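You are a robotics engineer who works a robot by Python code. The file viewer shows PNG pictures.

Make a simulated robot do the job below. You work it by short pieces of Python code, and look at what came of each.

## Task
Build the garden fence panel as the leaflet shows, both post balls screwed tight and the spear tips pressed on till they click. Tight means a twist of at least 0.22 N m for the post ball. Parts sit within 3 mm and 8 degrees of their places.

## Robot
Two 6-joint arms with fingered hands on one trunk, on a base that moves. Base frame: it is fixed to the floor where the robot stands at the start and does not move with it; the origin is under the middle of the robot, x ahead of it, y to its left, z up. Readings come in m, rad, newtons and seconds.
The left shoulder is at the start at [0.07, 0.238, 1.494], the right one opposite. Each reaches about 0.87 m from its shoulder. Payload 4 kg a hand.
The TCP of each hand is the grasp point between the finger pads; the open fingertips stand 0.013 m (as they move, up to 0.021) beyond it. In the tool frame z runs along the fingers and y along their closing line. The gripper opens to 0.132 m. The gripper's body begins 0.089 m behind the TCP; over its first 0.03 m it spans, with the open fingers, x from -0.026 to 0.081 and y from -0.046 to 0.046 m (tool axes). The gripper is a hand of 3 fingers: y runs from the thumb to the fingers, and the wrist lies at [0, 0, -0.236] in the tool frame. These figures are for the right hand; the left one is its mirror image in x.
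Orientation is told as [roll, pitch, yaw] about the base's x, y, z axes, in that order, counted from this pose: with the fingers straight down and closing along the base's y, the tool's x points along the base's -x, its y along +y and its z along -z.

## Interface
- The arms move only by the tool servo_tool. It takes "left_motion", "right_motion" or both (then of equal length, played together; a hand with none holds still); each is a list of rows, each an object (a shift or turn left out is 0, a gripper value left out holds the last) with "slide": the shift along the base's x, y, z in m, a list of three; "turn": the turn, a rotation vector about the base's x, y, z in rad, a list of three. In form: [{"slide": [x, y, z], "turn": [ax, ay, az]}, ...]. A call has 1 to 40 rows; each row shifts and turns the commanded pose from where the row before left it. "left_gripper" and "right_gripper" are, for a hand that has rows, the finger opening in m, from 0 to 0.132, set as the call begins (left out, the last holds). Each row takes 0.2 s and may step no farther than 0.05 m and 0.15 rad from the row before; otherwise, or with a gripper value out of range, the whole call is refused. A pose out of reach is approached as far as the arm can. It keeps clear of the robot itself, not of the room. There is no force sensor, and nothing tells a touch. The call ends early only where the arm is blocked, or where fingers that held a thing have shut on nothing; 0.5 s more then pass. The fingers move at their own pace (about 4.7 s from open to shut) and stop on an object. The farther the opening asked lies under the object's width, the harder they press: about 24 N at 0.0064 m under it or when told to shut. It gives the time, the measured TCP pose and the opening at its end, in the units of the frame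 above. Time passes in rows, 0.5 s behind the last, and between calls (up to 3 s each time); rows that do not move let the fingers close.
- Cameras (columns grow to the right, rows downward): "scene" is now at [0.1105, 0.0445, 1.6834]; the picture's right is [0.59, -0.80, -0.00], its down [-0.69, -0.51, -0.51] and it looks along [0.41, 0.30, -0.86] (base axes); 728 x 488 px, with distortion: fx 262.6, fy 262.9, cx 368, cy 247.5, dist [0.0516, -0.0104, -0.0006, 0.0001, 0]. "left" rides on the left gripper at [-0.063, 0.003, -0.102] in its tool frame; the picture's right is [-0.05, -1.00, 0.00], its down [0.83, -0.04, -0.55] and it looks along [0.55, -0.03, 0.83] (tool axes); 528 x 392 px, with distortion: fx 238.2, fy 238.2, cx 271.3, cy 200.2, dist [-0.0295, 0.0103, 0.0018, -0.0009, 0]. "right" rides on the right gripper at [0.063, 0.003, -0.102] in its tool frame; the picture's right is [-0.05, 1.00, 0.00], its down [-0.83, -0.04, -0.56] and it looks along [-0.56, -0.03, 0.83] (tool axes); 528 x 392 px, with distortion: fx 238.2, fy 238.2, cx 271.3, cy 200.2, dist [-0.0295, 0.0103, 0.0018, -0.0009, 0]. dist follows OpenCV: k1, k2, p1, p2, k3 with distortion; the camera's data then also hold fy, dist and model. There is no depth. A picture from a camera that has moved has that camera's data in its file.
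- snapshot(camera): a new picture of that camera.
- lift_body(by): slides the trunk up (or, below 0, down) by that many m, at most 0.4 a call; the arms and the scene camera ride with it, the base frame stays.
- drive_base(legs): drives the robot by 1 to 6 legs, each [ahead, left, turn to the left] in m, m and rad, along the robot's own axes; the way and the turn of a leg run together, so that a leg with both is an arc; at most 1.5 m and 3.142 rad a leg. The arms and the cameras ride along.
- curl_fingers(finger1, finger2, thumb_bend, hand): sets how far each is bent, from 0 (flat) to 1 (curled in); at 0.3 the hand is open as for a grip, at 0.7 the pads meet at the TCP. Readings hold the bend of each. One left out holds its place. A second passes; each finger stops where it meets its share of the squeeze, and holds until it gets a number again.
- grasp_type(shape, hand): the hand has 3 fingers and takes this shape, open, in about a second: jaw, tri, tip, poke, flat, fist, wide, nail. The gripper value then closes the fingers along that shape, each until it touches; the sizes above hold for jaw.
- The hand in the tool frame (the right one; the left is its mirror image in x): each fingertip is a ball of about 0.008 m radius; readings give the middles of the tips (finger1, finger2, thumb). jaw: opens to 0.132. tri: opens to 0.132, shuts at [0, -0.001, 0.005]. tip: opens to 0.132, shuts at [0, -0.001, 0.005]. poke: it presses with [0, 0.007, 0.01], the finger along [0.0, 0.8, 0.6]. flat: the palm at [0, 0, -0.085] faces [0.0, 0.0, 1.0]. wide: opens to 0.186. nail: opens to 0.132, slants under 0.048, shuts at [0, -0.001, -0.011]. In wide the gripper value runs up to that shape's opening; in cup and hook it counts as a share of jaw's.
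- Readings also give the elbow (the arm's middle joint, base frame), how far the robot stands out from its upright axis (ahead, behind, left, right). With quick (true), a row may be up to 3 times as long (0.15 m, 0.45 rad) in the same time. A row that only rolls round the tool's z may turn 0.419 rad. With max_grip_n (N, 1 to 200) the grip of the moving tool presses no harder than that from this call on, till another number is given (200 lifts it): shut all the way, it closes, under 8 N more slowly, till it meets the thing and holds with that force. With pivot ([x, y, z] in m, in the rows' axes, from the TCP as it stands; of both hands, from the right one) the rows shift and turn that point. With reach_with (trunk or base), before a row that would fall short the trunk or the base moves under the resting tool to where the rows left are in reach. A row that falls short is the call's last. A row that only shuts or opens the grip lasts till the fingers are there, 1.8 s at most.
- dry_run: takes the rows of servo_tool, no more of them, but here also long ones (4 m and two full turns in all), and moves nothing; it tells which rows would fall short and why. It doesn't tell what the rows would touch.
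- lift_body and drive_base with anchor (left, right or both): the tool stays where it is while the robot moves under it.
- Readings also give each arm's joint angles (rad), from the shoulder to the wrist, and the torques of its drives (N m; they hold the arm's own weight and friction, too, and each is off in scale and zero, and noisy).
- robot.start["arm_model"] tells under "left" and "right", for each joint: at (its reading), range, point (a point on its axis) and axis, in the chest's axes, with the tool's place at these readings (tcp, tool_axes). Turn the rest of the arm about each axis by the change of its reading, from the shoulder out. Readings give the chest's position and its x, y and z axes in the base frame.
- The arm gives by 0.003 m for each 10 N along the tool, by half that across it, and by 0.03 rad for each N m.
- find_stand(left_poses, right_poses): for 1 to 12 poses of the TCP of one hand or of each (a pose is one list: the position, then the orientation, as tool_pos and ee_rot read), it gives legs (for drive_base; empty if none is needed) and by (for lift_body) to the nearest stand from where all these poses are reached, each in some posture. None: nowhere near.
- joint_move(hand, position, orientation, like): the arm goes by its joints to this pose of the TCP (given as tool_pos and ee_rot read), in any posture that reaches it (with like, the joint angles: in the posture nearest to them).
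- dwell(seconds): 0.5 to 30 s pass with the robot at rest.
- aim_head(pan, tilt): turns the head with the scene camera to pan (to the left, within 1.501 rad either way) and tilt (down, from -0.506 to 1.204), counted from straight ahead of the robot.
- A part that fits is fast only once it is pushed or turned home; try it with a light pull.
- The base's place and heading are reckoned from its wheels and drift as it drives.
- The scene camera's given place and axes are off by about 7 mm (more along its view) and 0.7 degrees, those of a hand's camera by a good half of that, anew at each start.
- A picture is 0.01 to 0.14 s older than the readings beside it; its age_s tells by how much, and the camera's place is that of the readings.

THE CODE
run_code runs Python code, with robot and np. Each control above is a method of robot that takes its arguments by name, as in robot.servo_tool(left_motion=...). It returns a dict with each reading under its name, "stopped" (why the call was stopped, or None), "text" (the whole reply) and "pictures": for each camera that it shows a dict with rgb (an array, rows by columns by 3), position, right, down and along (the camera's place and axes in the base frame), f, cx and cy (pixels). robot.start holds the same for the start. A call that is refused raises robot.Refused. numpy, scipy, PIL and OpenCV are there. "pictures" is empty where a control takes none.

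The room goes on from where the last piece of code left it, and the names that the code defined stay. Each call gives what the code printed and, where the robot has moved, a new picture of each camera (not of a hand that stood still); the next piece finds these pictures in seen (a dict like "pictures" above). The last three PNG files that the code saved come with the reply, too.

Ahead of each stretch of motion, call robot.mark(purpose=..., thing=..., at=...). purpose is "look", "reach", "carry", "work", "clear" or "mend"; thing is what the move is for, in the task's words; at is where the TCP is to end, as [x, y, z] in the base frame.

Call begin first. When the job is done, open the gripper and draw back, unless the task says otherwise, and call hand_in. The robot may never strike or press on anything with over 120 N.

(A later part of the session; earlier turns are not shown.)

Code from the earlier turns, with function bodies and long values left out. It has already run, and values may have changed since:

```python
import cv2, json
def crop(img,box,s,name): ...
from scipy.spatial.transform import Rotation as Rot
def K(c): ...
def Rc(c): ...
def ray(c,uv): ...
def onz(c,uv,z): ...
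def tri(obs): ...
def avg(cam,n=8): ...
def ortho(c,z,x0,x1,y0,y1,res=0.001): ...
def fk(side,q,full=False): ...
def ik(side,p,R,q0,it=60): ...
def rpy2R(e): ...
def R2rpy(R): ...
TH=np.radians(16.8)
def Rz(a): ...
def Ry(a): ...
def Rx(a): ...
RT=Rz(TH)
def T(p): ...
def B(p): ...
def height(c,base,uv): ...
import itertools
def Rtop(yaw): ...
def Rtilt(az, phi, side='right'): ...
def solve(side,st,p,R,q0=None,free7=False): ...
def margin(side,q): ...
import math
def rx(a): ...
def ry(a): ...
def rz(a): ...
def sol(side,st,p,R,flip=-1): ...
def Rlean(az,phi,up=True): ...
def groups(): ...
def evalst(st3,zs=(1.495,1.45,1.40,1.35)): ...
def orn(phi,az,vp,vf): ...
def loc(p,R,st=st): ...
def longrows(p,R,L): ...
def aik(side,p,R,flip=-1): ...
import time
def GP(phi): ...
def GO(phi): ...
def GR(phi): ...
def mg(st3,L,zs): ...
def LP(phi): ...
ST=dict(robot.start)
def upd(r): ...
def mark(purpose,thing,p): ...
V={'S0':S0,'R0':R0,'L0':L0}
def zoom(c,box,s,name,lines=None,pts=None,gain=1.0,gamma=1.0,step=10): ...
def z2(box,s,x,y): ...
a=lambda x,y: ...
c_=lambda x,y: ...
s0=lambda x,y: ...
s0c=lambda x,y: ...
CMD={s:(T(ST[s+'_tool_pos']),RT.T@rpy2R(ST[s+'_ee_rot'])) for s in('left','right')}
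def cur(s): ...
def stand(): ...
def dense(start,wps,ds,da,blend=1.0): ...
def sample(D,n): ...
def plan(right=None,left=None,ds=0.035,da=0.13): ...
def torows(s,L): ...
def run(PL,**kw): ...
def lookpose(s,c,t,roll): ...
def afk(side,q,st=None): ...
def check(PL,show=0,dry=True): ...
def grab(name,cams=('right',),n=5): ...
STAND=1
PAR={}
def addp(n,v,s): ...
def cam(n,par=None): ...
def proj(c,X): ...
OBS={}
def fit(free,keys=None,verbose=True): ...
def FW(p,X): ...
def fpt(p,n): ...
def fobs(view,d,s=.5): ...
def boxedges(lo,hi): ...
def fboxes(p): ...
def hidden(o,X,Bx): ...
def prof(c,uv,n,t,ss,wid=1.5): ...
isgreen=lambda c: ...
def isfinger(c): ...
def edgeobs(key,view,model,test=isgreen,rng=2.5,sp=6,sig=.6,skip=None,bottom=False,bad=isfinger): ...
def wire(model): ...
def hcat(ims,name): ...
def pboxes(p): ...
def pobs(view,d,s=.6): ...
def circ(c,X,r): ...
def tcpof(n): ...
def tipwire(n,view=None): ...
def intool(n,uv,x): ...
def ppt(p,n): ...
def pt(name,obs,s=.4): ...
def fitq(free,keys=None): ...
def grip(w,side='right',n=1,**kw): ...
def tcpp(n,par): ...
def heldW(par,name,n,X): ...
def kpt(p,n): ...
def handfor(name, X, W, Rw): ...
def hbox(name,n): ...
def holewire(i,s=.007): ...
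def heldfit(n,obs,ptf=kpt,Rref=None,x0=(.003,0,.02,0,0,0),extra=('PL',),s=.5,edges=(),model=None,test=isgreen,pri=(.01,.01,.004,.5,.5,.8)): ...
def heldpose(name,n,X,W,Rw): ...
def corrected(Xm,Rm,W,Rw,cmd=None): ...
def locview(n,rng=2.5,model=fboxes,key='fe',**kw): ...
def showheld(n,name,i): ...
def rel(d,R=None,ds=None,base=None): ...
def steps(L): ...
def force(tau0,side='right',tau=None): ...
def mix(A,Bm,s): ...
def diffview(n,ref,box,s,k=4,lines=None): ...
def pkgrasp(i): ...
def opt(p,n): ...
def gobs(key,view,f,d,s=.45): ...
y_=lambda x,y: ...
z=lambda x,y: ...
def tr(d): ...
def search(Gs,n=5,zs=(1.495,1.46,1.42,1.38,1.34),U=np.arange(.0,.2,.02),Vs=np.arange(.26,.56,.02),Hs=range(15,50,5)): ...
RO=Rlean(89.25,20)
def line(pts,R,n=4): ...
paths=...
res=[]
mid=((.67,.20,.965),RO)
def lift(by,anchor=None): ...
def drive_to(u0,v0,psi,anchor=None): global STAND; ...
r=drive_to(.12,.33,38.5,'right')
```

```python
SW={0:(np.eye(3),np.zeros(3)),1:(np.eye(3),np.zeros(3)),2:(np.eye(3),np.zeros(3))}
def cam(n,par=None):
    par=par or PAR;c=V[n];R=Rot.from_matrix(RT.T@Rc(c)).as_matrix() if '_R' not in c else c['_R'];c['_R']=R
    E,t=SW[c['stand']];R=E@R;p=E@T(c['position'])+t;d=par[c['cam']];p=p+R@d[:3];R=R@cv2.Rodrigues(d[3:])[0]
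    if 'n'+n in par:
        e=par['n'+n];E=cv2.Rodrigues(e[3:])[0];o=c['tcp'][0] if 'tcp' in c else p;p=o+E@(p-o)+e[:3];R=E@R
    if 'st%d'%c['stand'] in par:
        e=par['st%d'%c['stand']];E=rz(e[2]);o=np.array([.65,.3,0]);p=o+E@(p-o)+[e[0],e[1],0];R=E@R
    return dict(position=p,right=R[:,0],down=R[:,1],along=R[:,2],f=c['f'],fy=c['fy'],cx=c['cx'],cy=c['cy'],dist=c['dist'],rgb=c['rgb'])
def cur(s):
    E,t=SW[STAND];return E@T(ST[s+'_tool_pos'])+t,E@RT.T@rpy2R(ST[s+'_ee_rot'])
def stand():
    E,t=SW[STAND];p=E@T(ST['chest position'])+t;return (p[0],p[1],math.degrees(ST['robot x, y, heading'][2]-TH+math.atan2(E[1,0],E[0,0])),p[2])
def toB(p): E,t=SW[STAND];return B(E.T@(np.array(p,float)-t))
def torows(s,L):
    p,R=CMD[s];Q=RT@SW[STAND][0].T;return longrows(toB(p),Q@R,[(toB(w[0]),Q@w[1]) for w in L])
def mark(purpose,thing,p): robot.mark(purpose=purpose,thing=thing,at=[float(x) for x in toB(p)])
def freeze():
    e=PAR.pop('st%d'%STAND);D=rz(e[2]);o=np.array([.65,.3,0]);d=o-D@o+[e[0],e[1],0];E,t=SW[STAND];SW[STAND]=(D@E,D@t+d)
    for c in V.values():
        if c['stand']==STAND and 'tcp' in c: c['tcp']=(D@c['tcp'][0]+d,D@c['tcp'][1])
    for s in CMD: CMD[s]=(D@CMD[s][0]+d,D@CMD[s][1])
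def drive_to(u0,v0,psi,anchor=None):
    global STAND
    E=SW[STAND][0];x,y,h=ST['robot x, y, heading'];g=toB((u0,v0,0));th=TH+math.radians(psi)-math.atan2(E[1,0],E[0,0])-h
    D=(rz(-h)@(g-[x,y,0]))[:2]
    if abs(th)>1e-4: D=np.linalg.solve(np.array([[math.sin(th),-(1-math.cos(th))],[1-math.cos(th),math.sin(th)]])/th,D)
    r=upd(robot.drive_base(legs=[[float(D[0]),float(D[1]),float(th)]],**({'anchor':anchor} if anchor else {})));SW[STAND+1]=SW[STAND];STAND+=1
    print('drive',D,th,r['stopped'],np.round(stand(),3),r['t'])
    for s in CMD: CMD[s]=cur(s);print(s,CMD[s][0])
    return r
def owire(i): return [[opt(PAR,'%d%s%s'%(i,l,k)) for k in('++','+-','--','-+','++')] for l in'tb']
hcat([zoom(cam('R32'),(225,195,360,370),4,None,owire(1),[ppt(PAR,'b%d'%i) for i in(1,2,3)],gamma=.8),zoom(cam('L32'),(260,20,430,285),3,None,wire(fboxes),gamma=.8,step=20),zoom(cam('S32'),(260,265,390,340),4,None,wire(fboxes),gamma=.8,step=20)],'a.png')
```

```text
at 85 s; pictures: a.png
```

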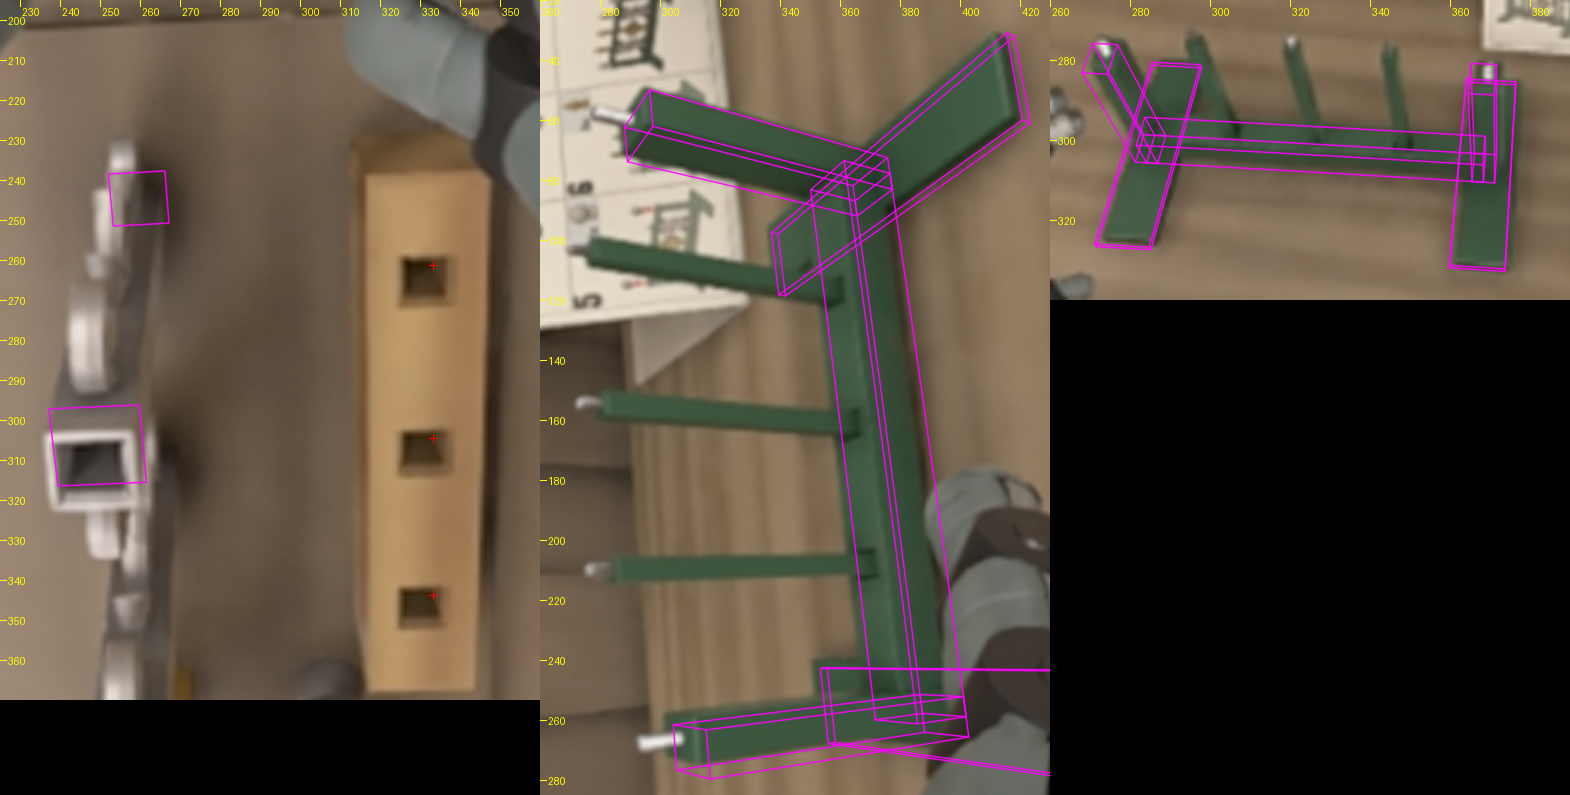

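```python
addp('st2',[0,0,0],[.01,.01,.02])
z=lambda x,y:z2((225,195),4,x,y)
gobs('o','R32',opt,{'1t-+':z(44,433),'1t++':z(135,430),'1t+-':z(142,506),'1t--':z(52,510)})
pobs('R32',{'b1':z(426,282),'b2':z(425,454),'b3':z(421,608)},.45)
hcat([zoom(cam('R31'),(225,195,360,370),4,None,owire(1),[ppt(PAR,'b%d'%i) for i in(1,2,3)],gamma=.8),zoom(cam('L31'),(260,120,350,345),4,None,wire(fboxes),gamma=.8),zoom(cam('L32'),(260,45,320,275),4,None,gamma=.8)],'a.png')
for it in range(3):
    for v in('L32','S32'): edgeobs('fe',v,fboxes,rng=4 if it==0 else 2)
    fit(['st2','noise'],['oR32','ppR32','feL32','feS32'],2*(it==2))
```

```text
st2 [-0.0014  0.0053  0.0121] +- [0.4 0.5 1.5]
nL32 [-0.0004 -0.0003 -0.0006  0.0006  0.0011 -0.0008] +- [0.4 0.4 0.3 0.9 1.1 1. ]
nR32 [ 0.0003  0.0004 -0.0001 -0.0008 -0.001  -0.0001] +- [0.5 0.4 0.4 1.1 1.2 1.2]
nS32 [ 0.0001 -0.0001  0.     -0.0003 -0.0006 -0.0006] +- [0.5 0.5 0.5 0.8 0.8 1.1]
{'oR32': (4, 0.32), 'ppR32': (3, 0.59), 'feL32': (59, 0.28), 'feS32': (28, 0.63)}
at 85 s; pictures: a.png
```

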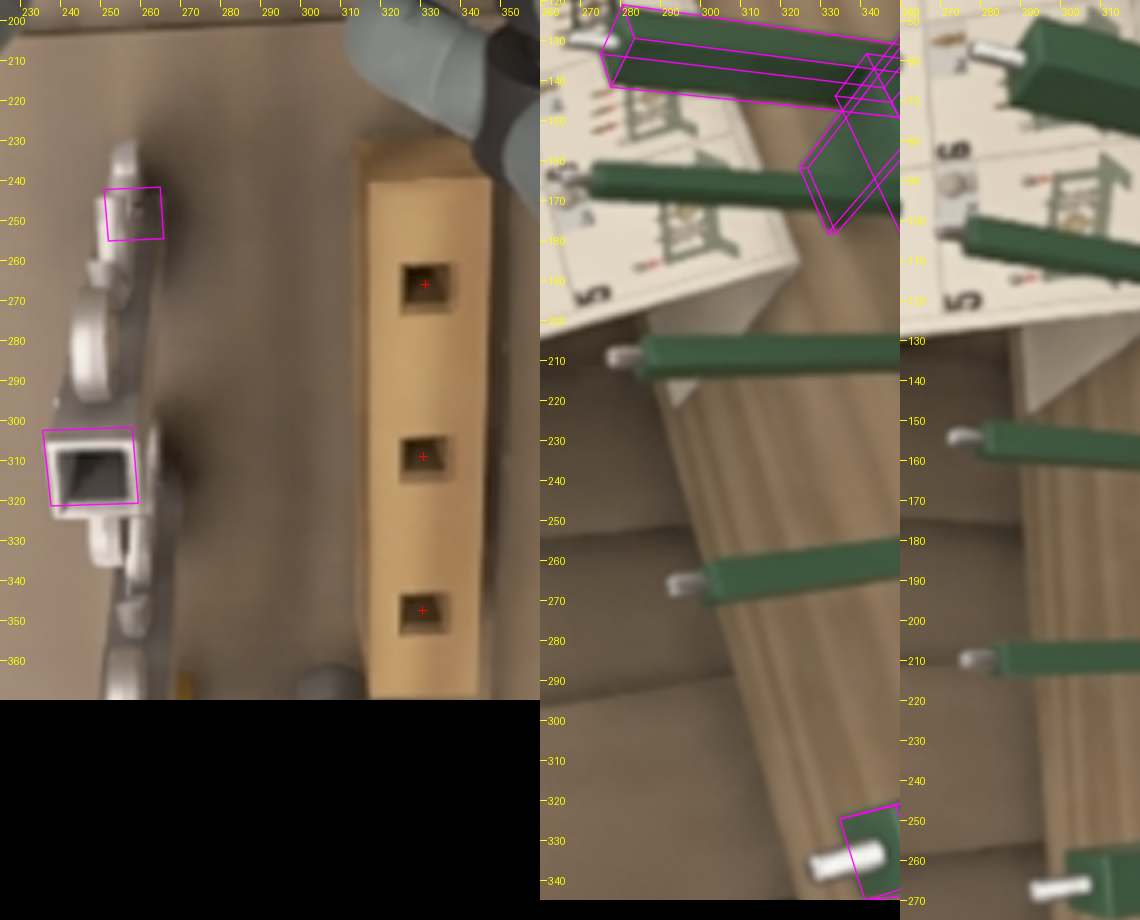

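```python
z=lambda x,y:z2((225,195),4,x,y)
gobs('o','R31',opt,{'1t-+':z(46,442),'1t++':z(138,439),'1t+-':z(144,515),'1t--':z(53,518)})
pobs('R31',{'b1':z(427,288),'b2':z(425,460),'b3':z(422,613)},.45)
locview('L31');locview('S31')
use=['R1','R2','R3','R4','R5','R10','R15','R16','R20','R27','R30','R31','R32','L2','L3','L31','L32','S1','S31','S32']
t_=time.time()
fit(['F','Fd','P','Pd','Pt','scrBL','O1','O2','O3','Od','right','left','scene','st2','noise'],[k for k in OBS if OBS[k][0] in use]);print(time.time()-t_)
freeze()
z=lambda x,y:z2((260,120),4,x-540,y);y_=lambda x,y:z2((260,45),4,x-900,y);s_=lambda x,y:z2((260,265),4,x-1050,y)
for i,d in {1:{'L31':z(674,585),'L32':y_(966,660),'L23':(217.3,276.7),'S32':s_(1192,35)},2:{'L31':z(613,357),'L32':y_(953,436),'R27':(270.3,75.5),'S32':s_(1291,40)},3:{'L31':z(567,179),'L32':y_(940,231),'S32':s_(1389,47)}}.items():
    X=tr(d);print(np.round((X-FW(PAR,fpt(PAR,'h%d'%i)))*1e3,1))
```

```text
F [ 0.6827  0.559   0.8261 -0.0143] +- [0.4 0.3 0.7 1. ]
Fd [0.0797 0.1597 0.0145 0.0105 0.1281 0.0359 0.0946 0.0248 0.007  0.0211] +- [ 0.3  0.2  0.1  0.1  0.3  0.3  0.2  0.1 20.   0.4]
P [ 0.7293  0.0188  0.8251 -0.0162] +- [0.5 0.7 1.1 4.3]
Pd [0.0598 0.006  0.1557 0.0126] +- [ 0.4 20.   0.9  0.3]
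Pt [ 0.0002 -0.0002  0.0004  0.0007  0.0008  0.0005] +- [0.5 0.4 0.4 0.5 0.5 0.8]
scrBL [0.7551 0.1441 0.7889] +- [0.8 0.8 1.4]
O1 [ 0.6412  0.0896 -0.0119] +- [0.3 0.3 5.9]
O2 [ 0.6398 -0.0103 -0.0127] +- [0.4 0.5 7.7]
O3 [ 0.6385 -0.11   -0.0334] +- [ 0.5  0.8 13.3]
Od [0.0093 0.9138 0.7903] +- [0.1 0.8 2.2]
right [-0.001  -0.0004 -0.0023  0.0025  0.0017  0.0015] +- [0.4 0.4 0.7 0.9 0.7 1. ]
left [ 0.0018  0.0003 -0.001  -0.0081  0.0031  0.0001] +- [0.8 0.8 0.8 1.6 1.4 1.1]
scene [-0.0004 -0.0048 -0.0128  0.0042 -0.0113  0.0054] +- [3.7 4.  1.7 4.  3.7 2.1]
st2 [-0.001   0.0045  0.0126] +- [0.5 0.5 1.8]
{'fpR1': (9, 0.57), 'fpR2': (12, 0.24), 'fpL3': (14, 0.53), 'fpS1': (9, 0.26), 'feR1': (34, 0.28), 'feR2': (43, 0.31), 'feR3': (48, 0.23), 'feL2': (60, 0.35), 'feL3': (75, 0.24), 'ppL3': (9, 0.27), 'ppR2': (1, 0.16), 'ppR3': (1, 0.43), 'ppS1': (5, 0.25), 'ppR4': (7, 0.33), 'xscrBLR2': (1, 0.05), 'xscrBLR3': (1, 0.03), 'xscrBLL3': (1, 0.04), 'xscrBLS1': (1, 0.1), 'feR4': (22, 0.29), 'feR10': (59, 0.25), 'feR20': (35, 0.34), 'feR27': (68, 0.42), 'feR30': (47, 0.38), 'oR4': (6, 0.18), 'oR15': (8, 0.18), 'oR5': (6, 0.55), 'oR16': (6, 0.25), 'oL3': (2, 0.64), 'feR5': (8, 0.4), 'feR15': (4, 0.25), 'oR32': (4, 0.18), 'ppR32': (3, 0.16), 'feL32': (59, 0.28), 'feS32': (28, 0.63), 'oR31': (4, 0.3), 'ppR31': (3, 0.11), 'feL31': (55, 0.24), 'feS31': (22, 0.29)}
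10.856486082077026
[0.6813 0.6382 0.996 ] [0.0005, 0.0009, 0.0007, 0.0019]
[ -2.6  -0.5 170. ]
[0.6824 0.5582 0.9949] [0.0004, 0.0004, 0.001, 0.0018]
[ -0.4  -0.9 168.8]
[0.6809 0.4789 0.9944] [0.0008, 0.0011, 0.0018]
[ -0.6  -0.4 168.3]
at 85 s; pictures: none, as the robot has not moved
```

```python
def ograsp(i,R,dz=.018): return np.array([*PAR['O%d'%i][:2],PAR['Od'][1]-dz])-R@[0,-.0007,.0045]
for phi in(20,24,27):
    R=Rlean(89.25,phi);print(phi,{k:mg(stand()[:3],[(p,R) for p,_ in L],(1.495,))[0] for k,L in paths.items()})
RO=Rlean(89.25,27);g=ograsp(1,RO)
PL=plan(right=[(g+[.002,.03,.052],RO),(g+[0,-.002,.035],RO,.015)],ds=.025)
if check(PL):
    mark('reach','silver scroll ornament',g)
    r=run(PL,right_gripper=0.036);grab(33,('right',))
    zoom(cam('R33'),(225,140,325,250),6,'a.png',owire(1),gamma=.8)
```

```text
20 {'o1': 0.07, 'o2': 0.1, 'sun': 0.13, 'rail': 0.12}
24 {'o1': 0.09, 'o2': 0.14, 'sun': 0.03, 'rail': 0.16}
27 {'o1': 0.1, 'o2': 0.17, 'sun': -0.05, 'rail': 0.18}
right 7 rows; margins [0.33 1.19 0.12 0.84 0.82 1.11 2.4 ] min|j6| 0.57 step 0.23 end [-0.81  1.17  0.    1.46  2.04 -0.61 -0.08]
right at [0.6437 0.0826 0.9347] err mm [ 1.9 -3.  -0.1] mrad [1. 2. 4.] w 0.0358 t 87.3 stopped None
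at 87 s; pictures: scene, right, a.png
```

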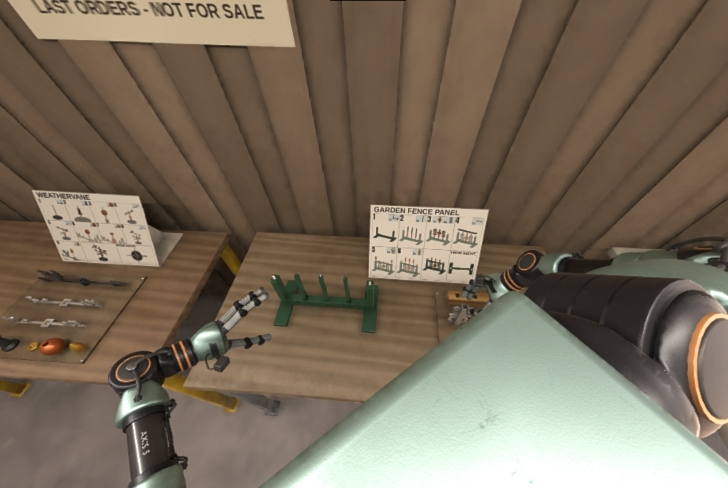

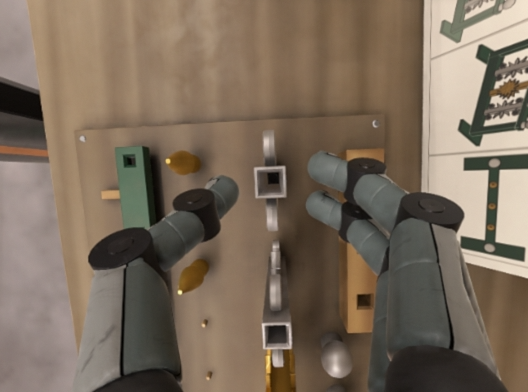

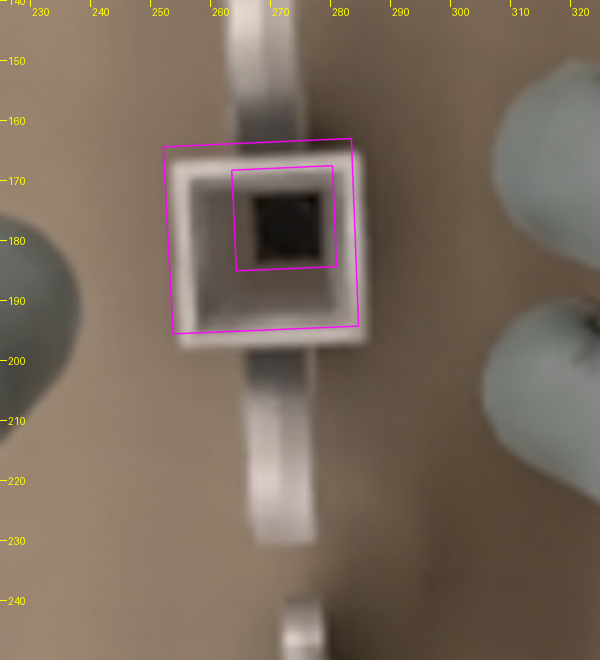

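```python
def resync(n,keys,rot=False):
    addp('n'+n,np.zeros(6),[.0015,.0015,.0006]+[.0012]*3);fit(['n'+n],keys,0);p,R=tcpof(n)
    print('hand - cmd mm',np.round((p-CMD['right'][0])*1e3,1));CMD['right']=(p,R if rot else CMD['right'][1])
z=lambda x,y:z2((225,140),6,x,y)
gobs('o','R33',opt,{'1t-+':z(170,160),'1t++':z(361,151),'1t+-':z(368,342),'1t--':z(180,348)})
resync('R33',['oR33'])
r=run(plan(right=[(g,RO)],ds=.01),right_gripper=0.03);grab(34)
r=grip(0.0,max_grip_n=14);grab(35)
hcat([zoom(cam(n),(225,140,325,240),6,None,owire(1),gamma=.8) for n in('R34','R35')],'a.png')
```

```text
hand - cmd mm [ 1.1 -1.6 -0.4]
right at [0.641  0.0879 0.9011] err mm [-0.8  0.4  1.3] mrad [1. 2. 4.] w 0.0278 t 88.6 stopped None
right at [0.641  0.0875 0.9011] err mm [-0.9 -0.1  1.3] mrad [-1.  1.  3.] w 0.0138 t 90.0 stopped None
[[0.0113, 0.0139, 0.005], [-0.0115, 0.0152, 0.005], [-0.0002, -0.0135, 0.0043]]
at 90 s; pictures: scene, right, a.png
```

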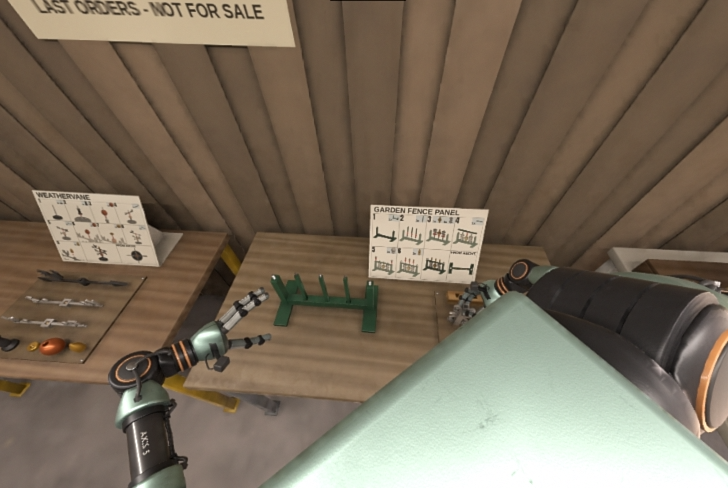

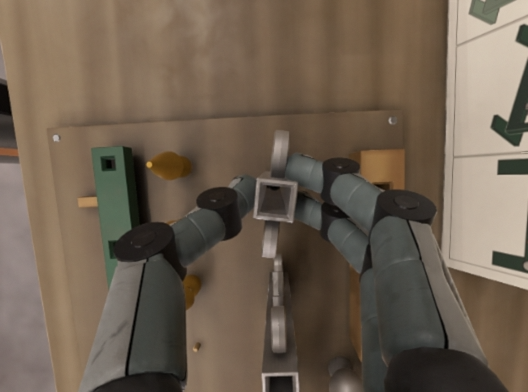

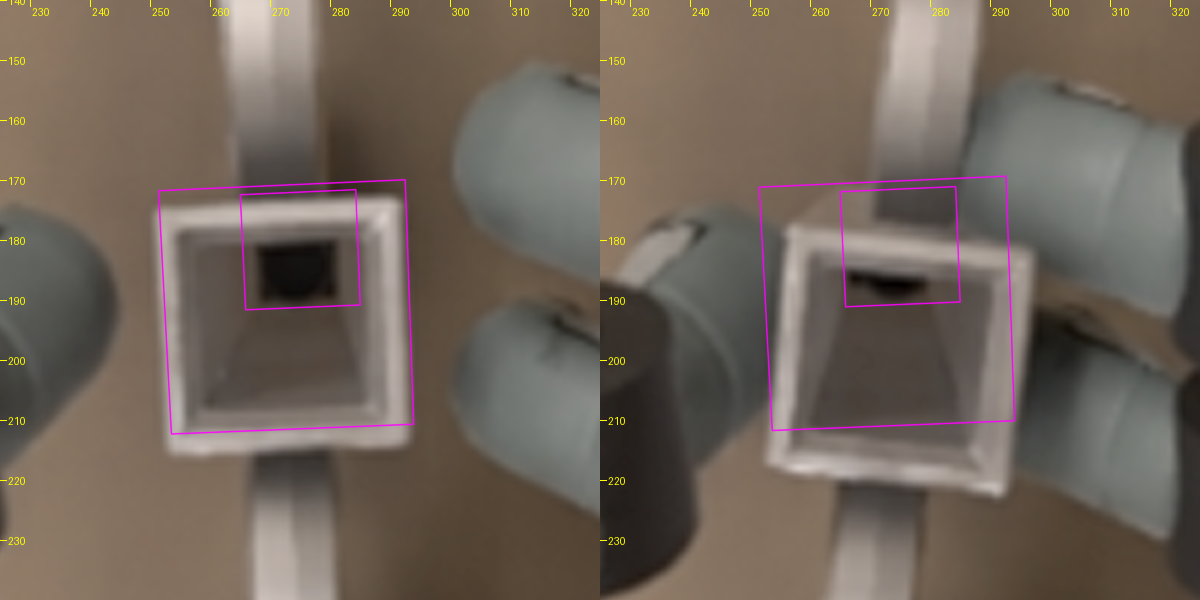

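```python
mark('carry','silver scroll ornament',(.683,.638,.937))
r=run(plan(right=[(g+[0,0,.025],RO)],ds=.008));grab(36,('right','scene'));print(ST['right_fingertips'])
hcat([zoom(cam('R36'),(235,125,315,260),6,None,gamma=.8),zoom(cam('S36'),(430,280,490,335),8,None,gamma=.8)],'a.png')
```

```text
right at [0.6421 0.0876 0.9266] err mm [0.2 0.1 1.8] mrad [-1.  1.  3.] w 0.0138 t 91.4 stopped None
[[0.0113, 0.0139, 0.005], [-0.0115, 0.0152, 0.005], [-0.0002, -0.0135, 0.0043]]
at 91 s; pictures: scene, right, a.png
```

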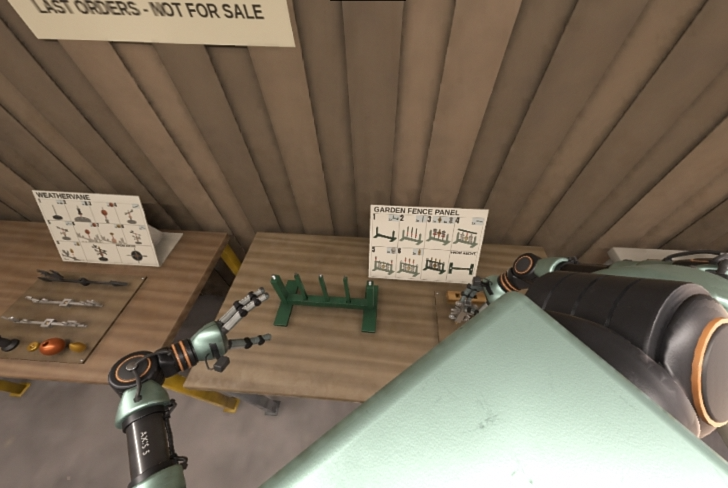

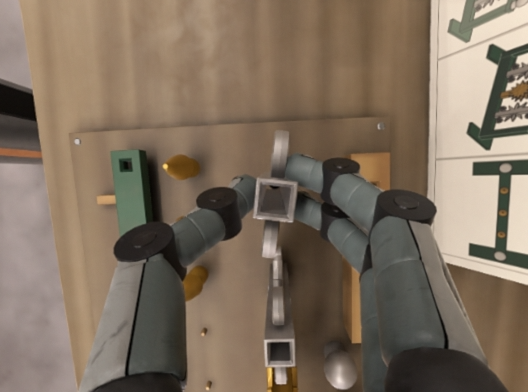

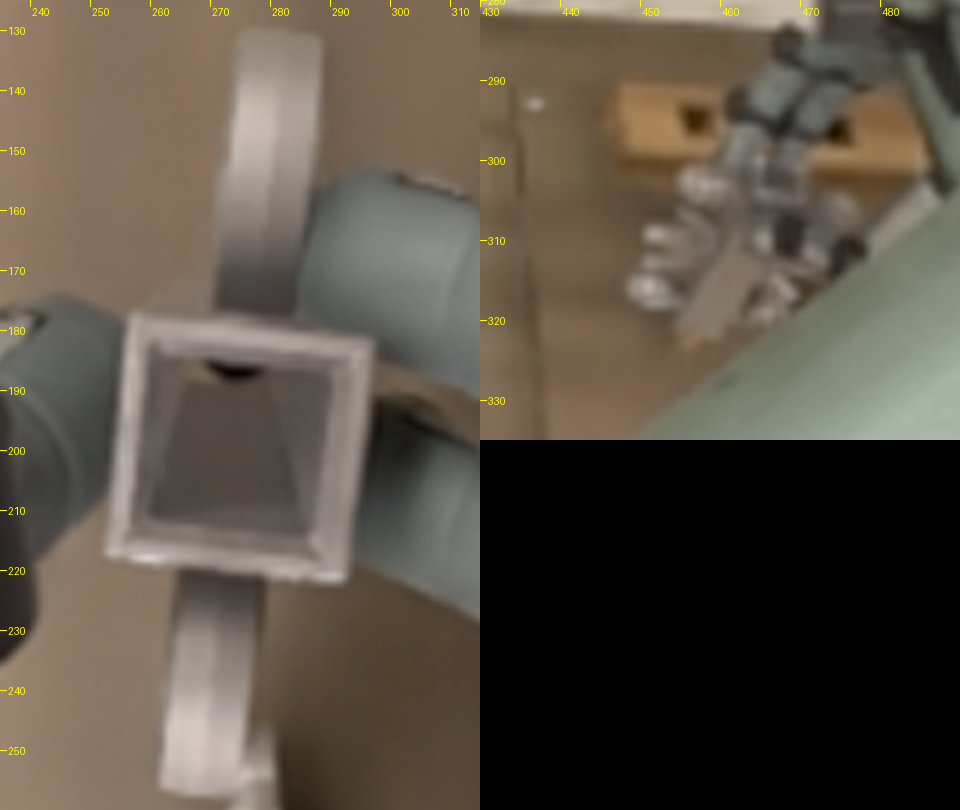

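```python
OL=.1245
def qpt(p,n):
    if n=='b':return [0,0,-OL]
    if n=='t':return [0,0,0]
    w={'t':.0093,'b':.0093,'i':.0063}[n[0]]
    return [w*(1 if n[1]=='+' else -1),w*(1 if n[2]=='+' else -1),{'t':0,'b':-OL,'i':-OL+.002}[n[0]]]
def qbox(name,n):
    def m(p):
        Q=heldW(p,name,'R'+str(n),np.vstack([np.zeros(3),np.eye(3)]));w=.0093;return np.array([[[-w,-w,-OL],[w,w,0]]]),(Q[1:]-Q[0]).T,Q[0]
    return m
z=lambda x,y:z2((235,125),6,x,y)
heldfit(36,{'R':{'t-+':z(128,313),'t++':z(375,339),'t+-':z(347,583),'t--':z(105,557),'i--':z(184,378),'i+-':z(262,386)}},ptf=qpt,Rref=RO,x0=(0,0,.0127,0,0,0),extra=(),pri=(.01,.01,.001,.5,.5,.8))
RFo=rz(PAR['F'][3]);ob=qpt(PAR,'b');H='H36'
PIN={1:np.array([.6825,.6384,.9955]),2:np.array([.6826,.5585,.9955]),3:np.array([.6812,.479,.9955])}
top=PIN[1]
PL=plan(right=[handfor(H,ob,(.72,.24,.85),RFo),handfor(H,ob,(.75,.39,.975),RFo),handfor(H,ob,(.725,.52,1.02),RFo),handfor(H,ob,top+[.003,-.015,.024],RFo),handfor(H,ob,top+[0,0,.012],RFo)+(.012,)],ds=.035)
if check(PL):
    r=run(PL);grab(37,('right','left','scene'),8);print(ST['right_fingertips']);tau0=np.array(ST['right_joint torques'])
    for c in'RLS':locview(c+'37')
    heldpose(H,37,ob,top,RFo)
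    W_=wire(qbox(H,37))+[[top,top-[0,0,.0126]]]
    hcat([zoom(cam('R37'),(240,160,310,235),8,None,None,[top],gamma=.8),zoom(cam('L37'),(160,175,300,255),6,None,W_,gamma=.8,gain=1.3)],'a.png')
```

```text
H36 [ 0.0004 -0.0011  0.0128  0.0272  0.0226 -0.1634] +- [0.1 0.1 0.7 3.  3.  8.6]
{'H36R': (6, 0.09)}
right 21 rows; margins [0.44 0.12 0.22 0.92 0.98 0.24 2.36] min|j6| 0.69 step 0.15 end [ 0.6  -0.13  0.    1.33  0.25 -1.66  0.64]
right at [0.6813 0.6389 1.1213] err mm [-0.9 -0.2  2.2] mrad [ 2.  1. -2.] w 0.0138 t 96.6 stopped None
[[0.0113, 0.0139, 0.005], [-0.0115, 0.0152, 0.005], [-0.0002, -0.0135, 0.0043]]
offset mm [-0.7  0.5 14.1] rot deg [ 0.2  0.1 -0.1]
at 97 s; pictures: scene, right, a.png
```

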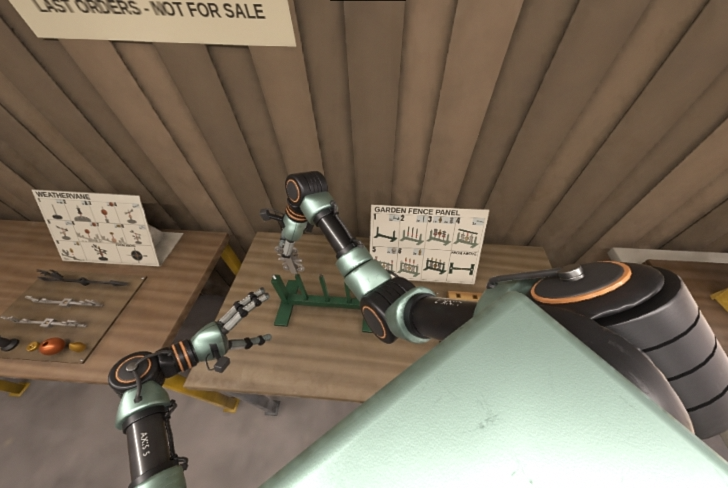

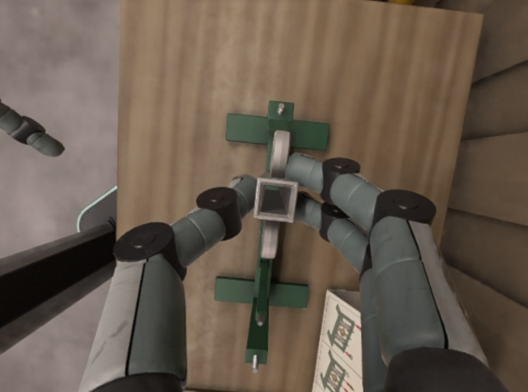

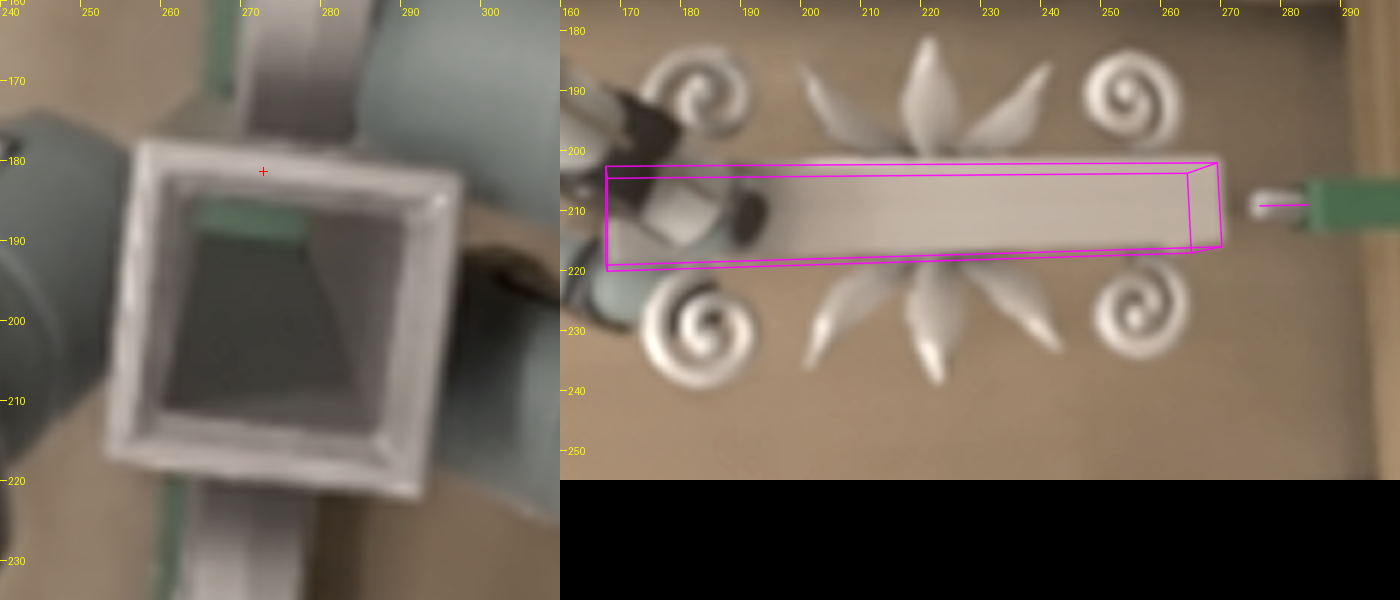

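```python
def slide_on(dx,dy,gap,n):
    # gap: height of the tube's end over the pin top in mm
    zs=[-gap*.4,-gap,-gap-7,-gap-13,-gap-19,-gap-27]
    r=run(steps([(dx,dy,z) for z in zs]));f=force(tau0);print(f)
    if f[2]>2.5 or cur('right')[0][2]-CMD['right'][0][2]>.004: return False
    return True
ok=slide_on(1.2,.6,14,38);grab(38,('right','left'));print(ST['right_fingertips'])
for c in'RL':locview(c+'38')
Xm,Rm=heldpose(H,38,ob,FW(PAR,fpt(PAR,'h1')),RFo)
W_=wire(qbox(H,38))
hcat([zoom(cam('R38'),(240,160,310,235),6,None,None,[top],gamma=.8),zoom(cam('L38'),(180,175,340,255),5,None,W_,gamma=.8,gain=1.3)],'a.png')
```

```text
right at [0.6832 0.6388 1.0798] err mm [-0.2 -0.9  1.7] mrad [ 5.  2. -4.] w 0.0138 t 98.2 stopped None
[-0.3  0.   0.2]
[[0.0113, 0.0139, 0.005], [-0.0115, 0.0152, 0.005], [-0.0002, -0.0135, 0.0043]]
offset mm [ -0.3   0.7 142. ] rot deg [ 0.4  0.1 -0.2]
at 98 s; pictures: scene, right, a.png
```

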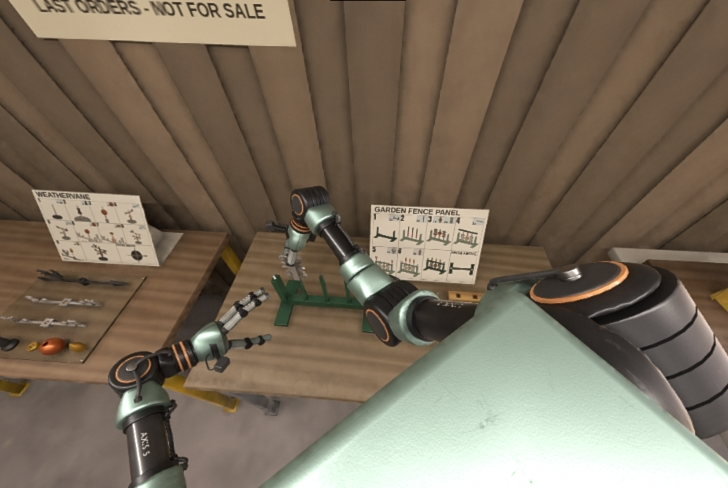

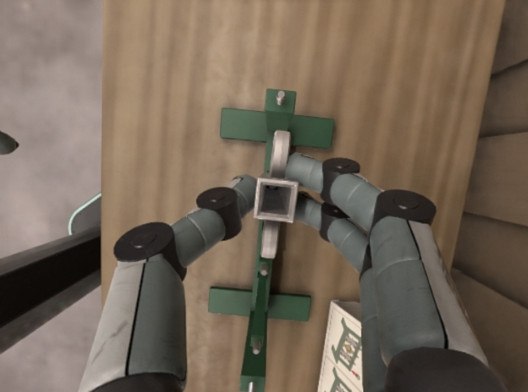

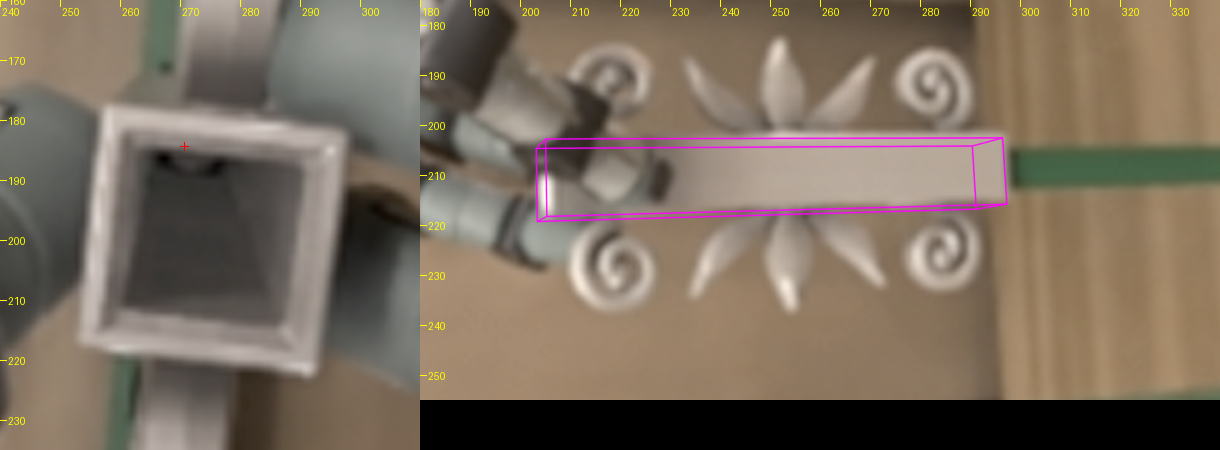

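```python
PL=plan(right=[rel((0,0,-.125),ds=.018),rel((0,0,-.1425),ds=.006)])
if check(PL):
    r=run(PL);print(force(tau0),ST['trunk travel left (down, up)']);grab(39,('right','left'));print(ST['right_fingertips'])
    for c in'RL':locview(c+'39')
    Xm,Rm=heldpose(H,39,ob,FW(PAR,fpt(PAR,'h1')),RFo)
    zoom(cam('L39'),(240,120,400,275),5,'a.png',None,gamma=.8,gain=1.3)
```

```text
right 11 rows; margins [1.71 0.12 0.09 0.66 2.54 0.47 2.41] min|j6| 1.09 step 0.08 end [ 0.63 -0.09  0.    0.7   0.33 -1.09  0.45]
right at [0.6836 0.6394 0.9382] err mm [ 0.2 -0.3  2.6] mrad [ 7. -1. -3.] w 0.0134 t 100.7 stopped None
[-0.8 -0.4  4.6] [-0.94, 0.0]
[[0.0113, 0.0139, 0.005], [-0.0115, 0.0152, 0.005], [-0.0002, -0.0135, 0.0043]]
offset mm [0.8 2.  0.3] rot deg [ 0.4 -0.1 -0.2]
at 101 s; pictures: scene, right, a.png
```

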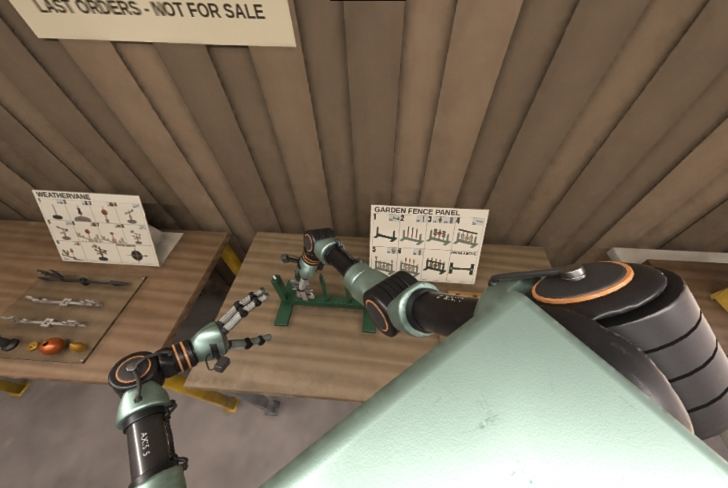

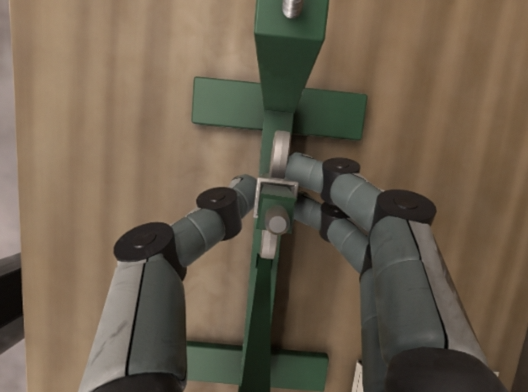

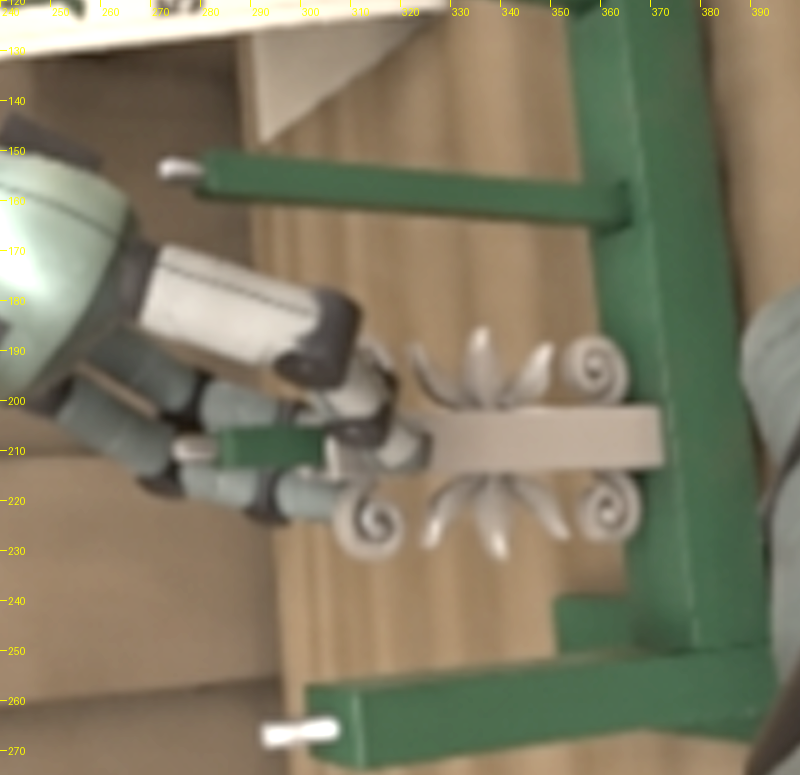

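```python
p,R=CMD['right'];up=p+[0,-.012,.085]
mark('clear','silver scroll ornament',up)
r=run(steps([(0,0,.5),(0,0,1),(0,0,1),(0,0,1)]),right_gripper=0.04)
g=ograsp(2,RO)
PL=plan(right=[(up,R,.025),((.70,.42,1.035),RO),((.71,.24,.965),RO),((.665,.08,.945),RO),(g+[0,-.001,.032],RO,.025)],ds=.042)
if r['right_width']>.032 and check(PL):
    mark('reach','silver scroll ornament',g)
    r=run(PL,right_gripper=0.034);grab(40,('right','left'))
    zoom(cam('R40'),(225,140,325,250),6,'a.png',owire(2),gamma=.8)
```

```text
right at [0.684  0.6387 0.9384] err mm [ 0.6 -1.   1.8] mrad [ 2.  1. -2.] w 0.04 t 102.4 stopped None
right 22 rows; margins [0.29 0.14 0.13 0.74 0.47 0.49 2.28] min|j6| 0.68 step 0.22 end [-0.86  1.17  0.    1.16  2.39 -0.77 -0.52]
right at [ 0.6408 -0.0148  0.9342] err mm [ 0.2 -1.4  2.4] mrad [ 3. -1.  1.] w 0.0332 t 107.9 stopped None
at 108 s; pictures: scene, right, a.png
```

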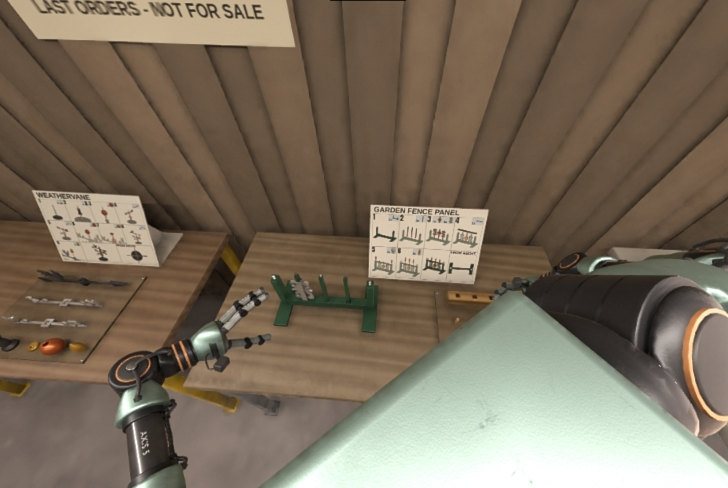

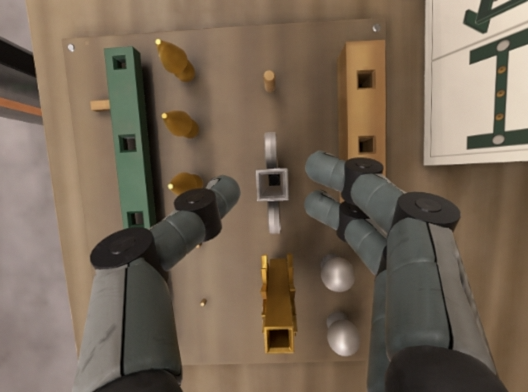

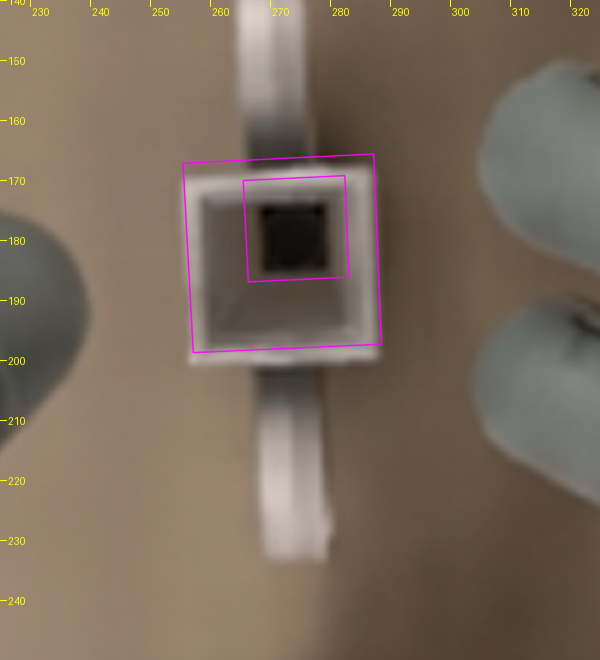

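```python
X=onz(cam('R40'),(269.5,86),.789);print('peg',X,height(cam('R40'),X,(269,75)))
z=lambda x,y:z2((225,140),6,x,y)
gobs('o','R40',opt,{'2t-+':z(181,175),'2t++':z(372,166),'2t+-':z(380,358),'2t--':z(189,366)})
resync('R40',['oR40'])
r=run(plan(right=[(g+[0,.0008,0],RO)],ds=.01),right_gripper=0.03)
r=grip(0.0,max_grip_n=14)
if .010<r['right_width']<.02:
    mark('carry','silver scroll ornament',(.681,.479,.937))
    r=run(plan(right=[rel((0,0,.03))],ds=.009));grab(41,('right',));print(ST['right_fingertips'])
    zoom(cam('R41'),(235,125,315,260),6,'a.png',gamma=.8)
```

```text
peg [0.6406 0.0884 0.789 ] [0.641  0.0884 0.8178]
hand - cmd mm [ 0.5 -0.2  2.2]
right at [ 0.6391 -0.0127  0.8991] err mm [-1.4 -1.1 -0.7] mrad [3. 3. 1.] w 0.0307 t 109.2 stopped None
right at [ 0.64   -0.0113  0.8984] err mm [-0.5  0.3 -1.4] mrad [ 2. -0.  2.] w 0.0169 t 110.7 stopped None
[[0.0121, 0.013, 0.0042], [-0.0122, 0.0141, 0.0044], [-0.0008, -0.0161, 0.0028]]
right at [ 0.6393 -0.0137  0.928 ] err mm [-1.2 -2.1 -1.8] mrad [ 1.  1. -0.] w 0.0146 t 112.1 stopped None
[[0.0121, 0.0124, 0.005], [-0.0122, 0.0141, 0.0044], [-0.0008, -0.0161, 0.0028]]
at 112 s; pictures: scene, right, a.png
```

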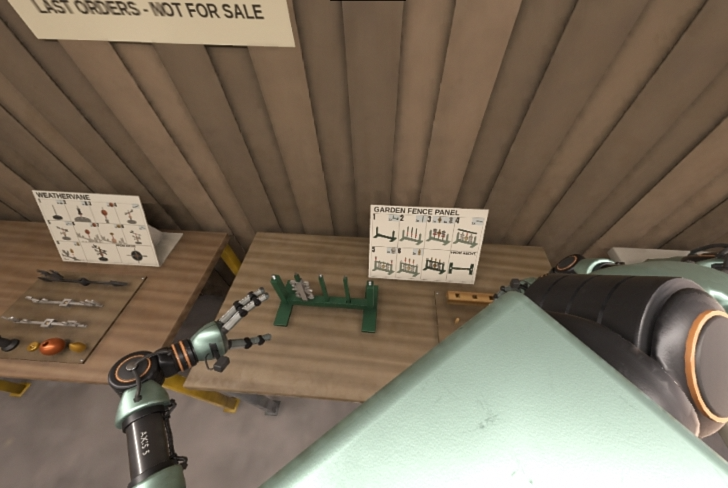

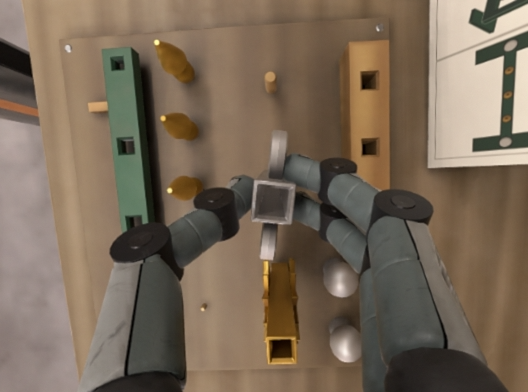

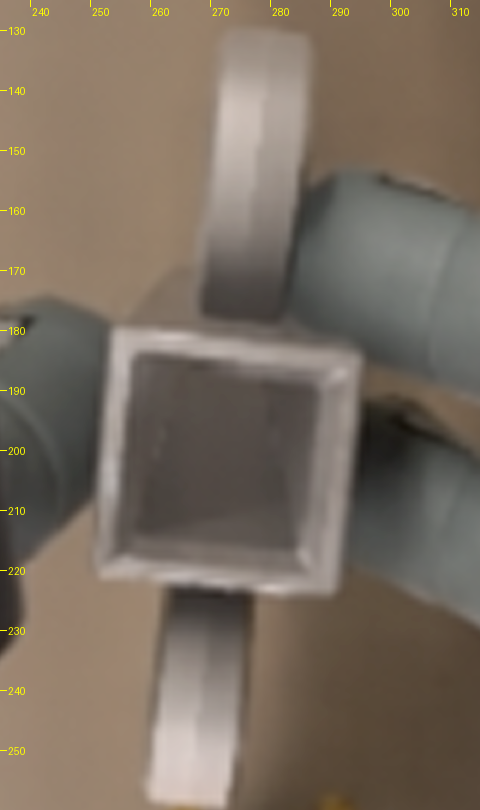

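```python
z=lambda x,y:z2((235,125),6,x,y)
heldfit(41,{'R':{'t-+':z(111,325),'t++':z(363,352),'t+-':z(336,597),'t--':z(96,577),'b-+':z(176,266)}},ptf=qpt,Rref=RO,x0=(0,0,.0155,0,0,0),extra=(),pri=(.01,.01,.001,.5,.5,.8))
H='H41';top=PIN[3];Rn=cv2.Rodrigues(PAR[H][3:])[0]
PL=plan(right=[rel((0,0,.011),ds=.008),handfor(H,ob,(.675,.09,.842),mix(Rn,RFo,.5)),handfor(H,ob,(.725,.24,.862),RFo),handfor(H,ob,(.75,.375,.975),RFo),handfor(H,ob,top+[.018,-.02,.024],RFo),handfor(H,ob,top+[0,0,.012],RFo)+(.012,)],ds=.035)
if check(PL):
    r=run(PL);grab(42,('right','left','scene'),8);print(ST['right_fingertips']);tau0=np.array(ST['right_joint torques'])
    for c in'RLS':locview(c+'42')
    heldpose(H,42,ob,top,RFo)
    W_=wire(qbox(H,42))+[[top,top-[0,0,.0126]]]
    hcat([zoom(cam('R42'),(240,160,310,235),8,None,None,[top],gamma=.8),zoom(cam('L42'),(160,55,300,135),6,None,W_,gamma=.8,gain=1.0)],'a.png')
```

```text
H41 [ 0.     -0.0007  0.0157  0.0521  0.0111 -0.148 ] +- [0.1 0.2 0.7 4.2 4.1 9.7]
{'H41R': (5, 0.33)}
right 21 rows; margins [0.24 0.41 0.1  0.75 0.41 0.2  2.27] min|j6| 0.69 step 0.21 end [ 0.31  0.24  0.    1.76  0.61 -1.8   0.72]
right at [0.6796 0.4782 1.1166] err mm [-1.7 -0.7  0.3] mrad [ 1.  3. -2.] w 0.0146 t 116.7 stopped None
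[[0.0121, 0.0124, 0.005], [-0.0122, 0.0141, 0.0044], [-0.0008, -0.0161, 0.0028]]
offset mm [-1.8  0.  12.5] rot deg [ 0.1  0.2 -0.1]
at 117 s; pictures: scene, right, a.png
```

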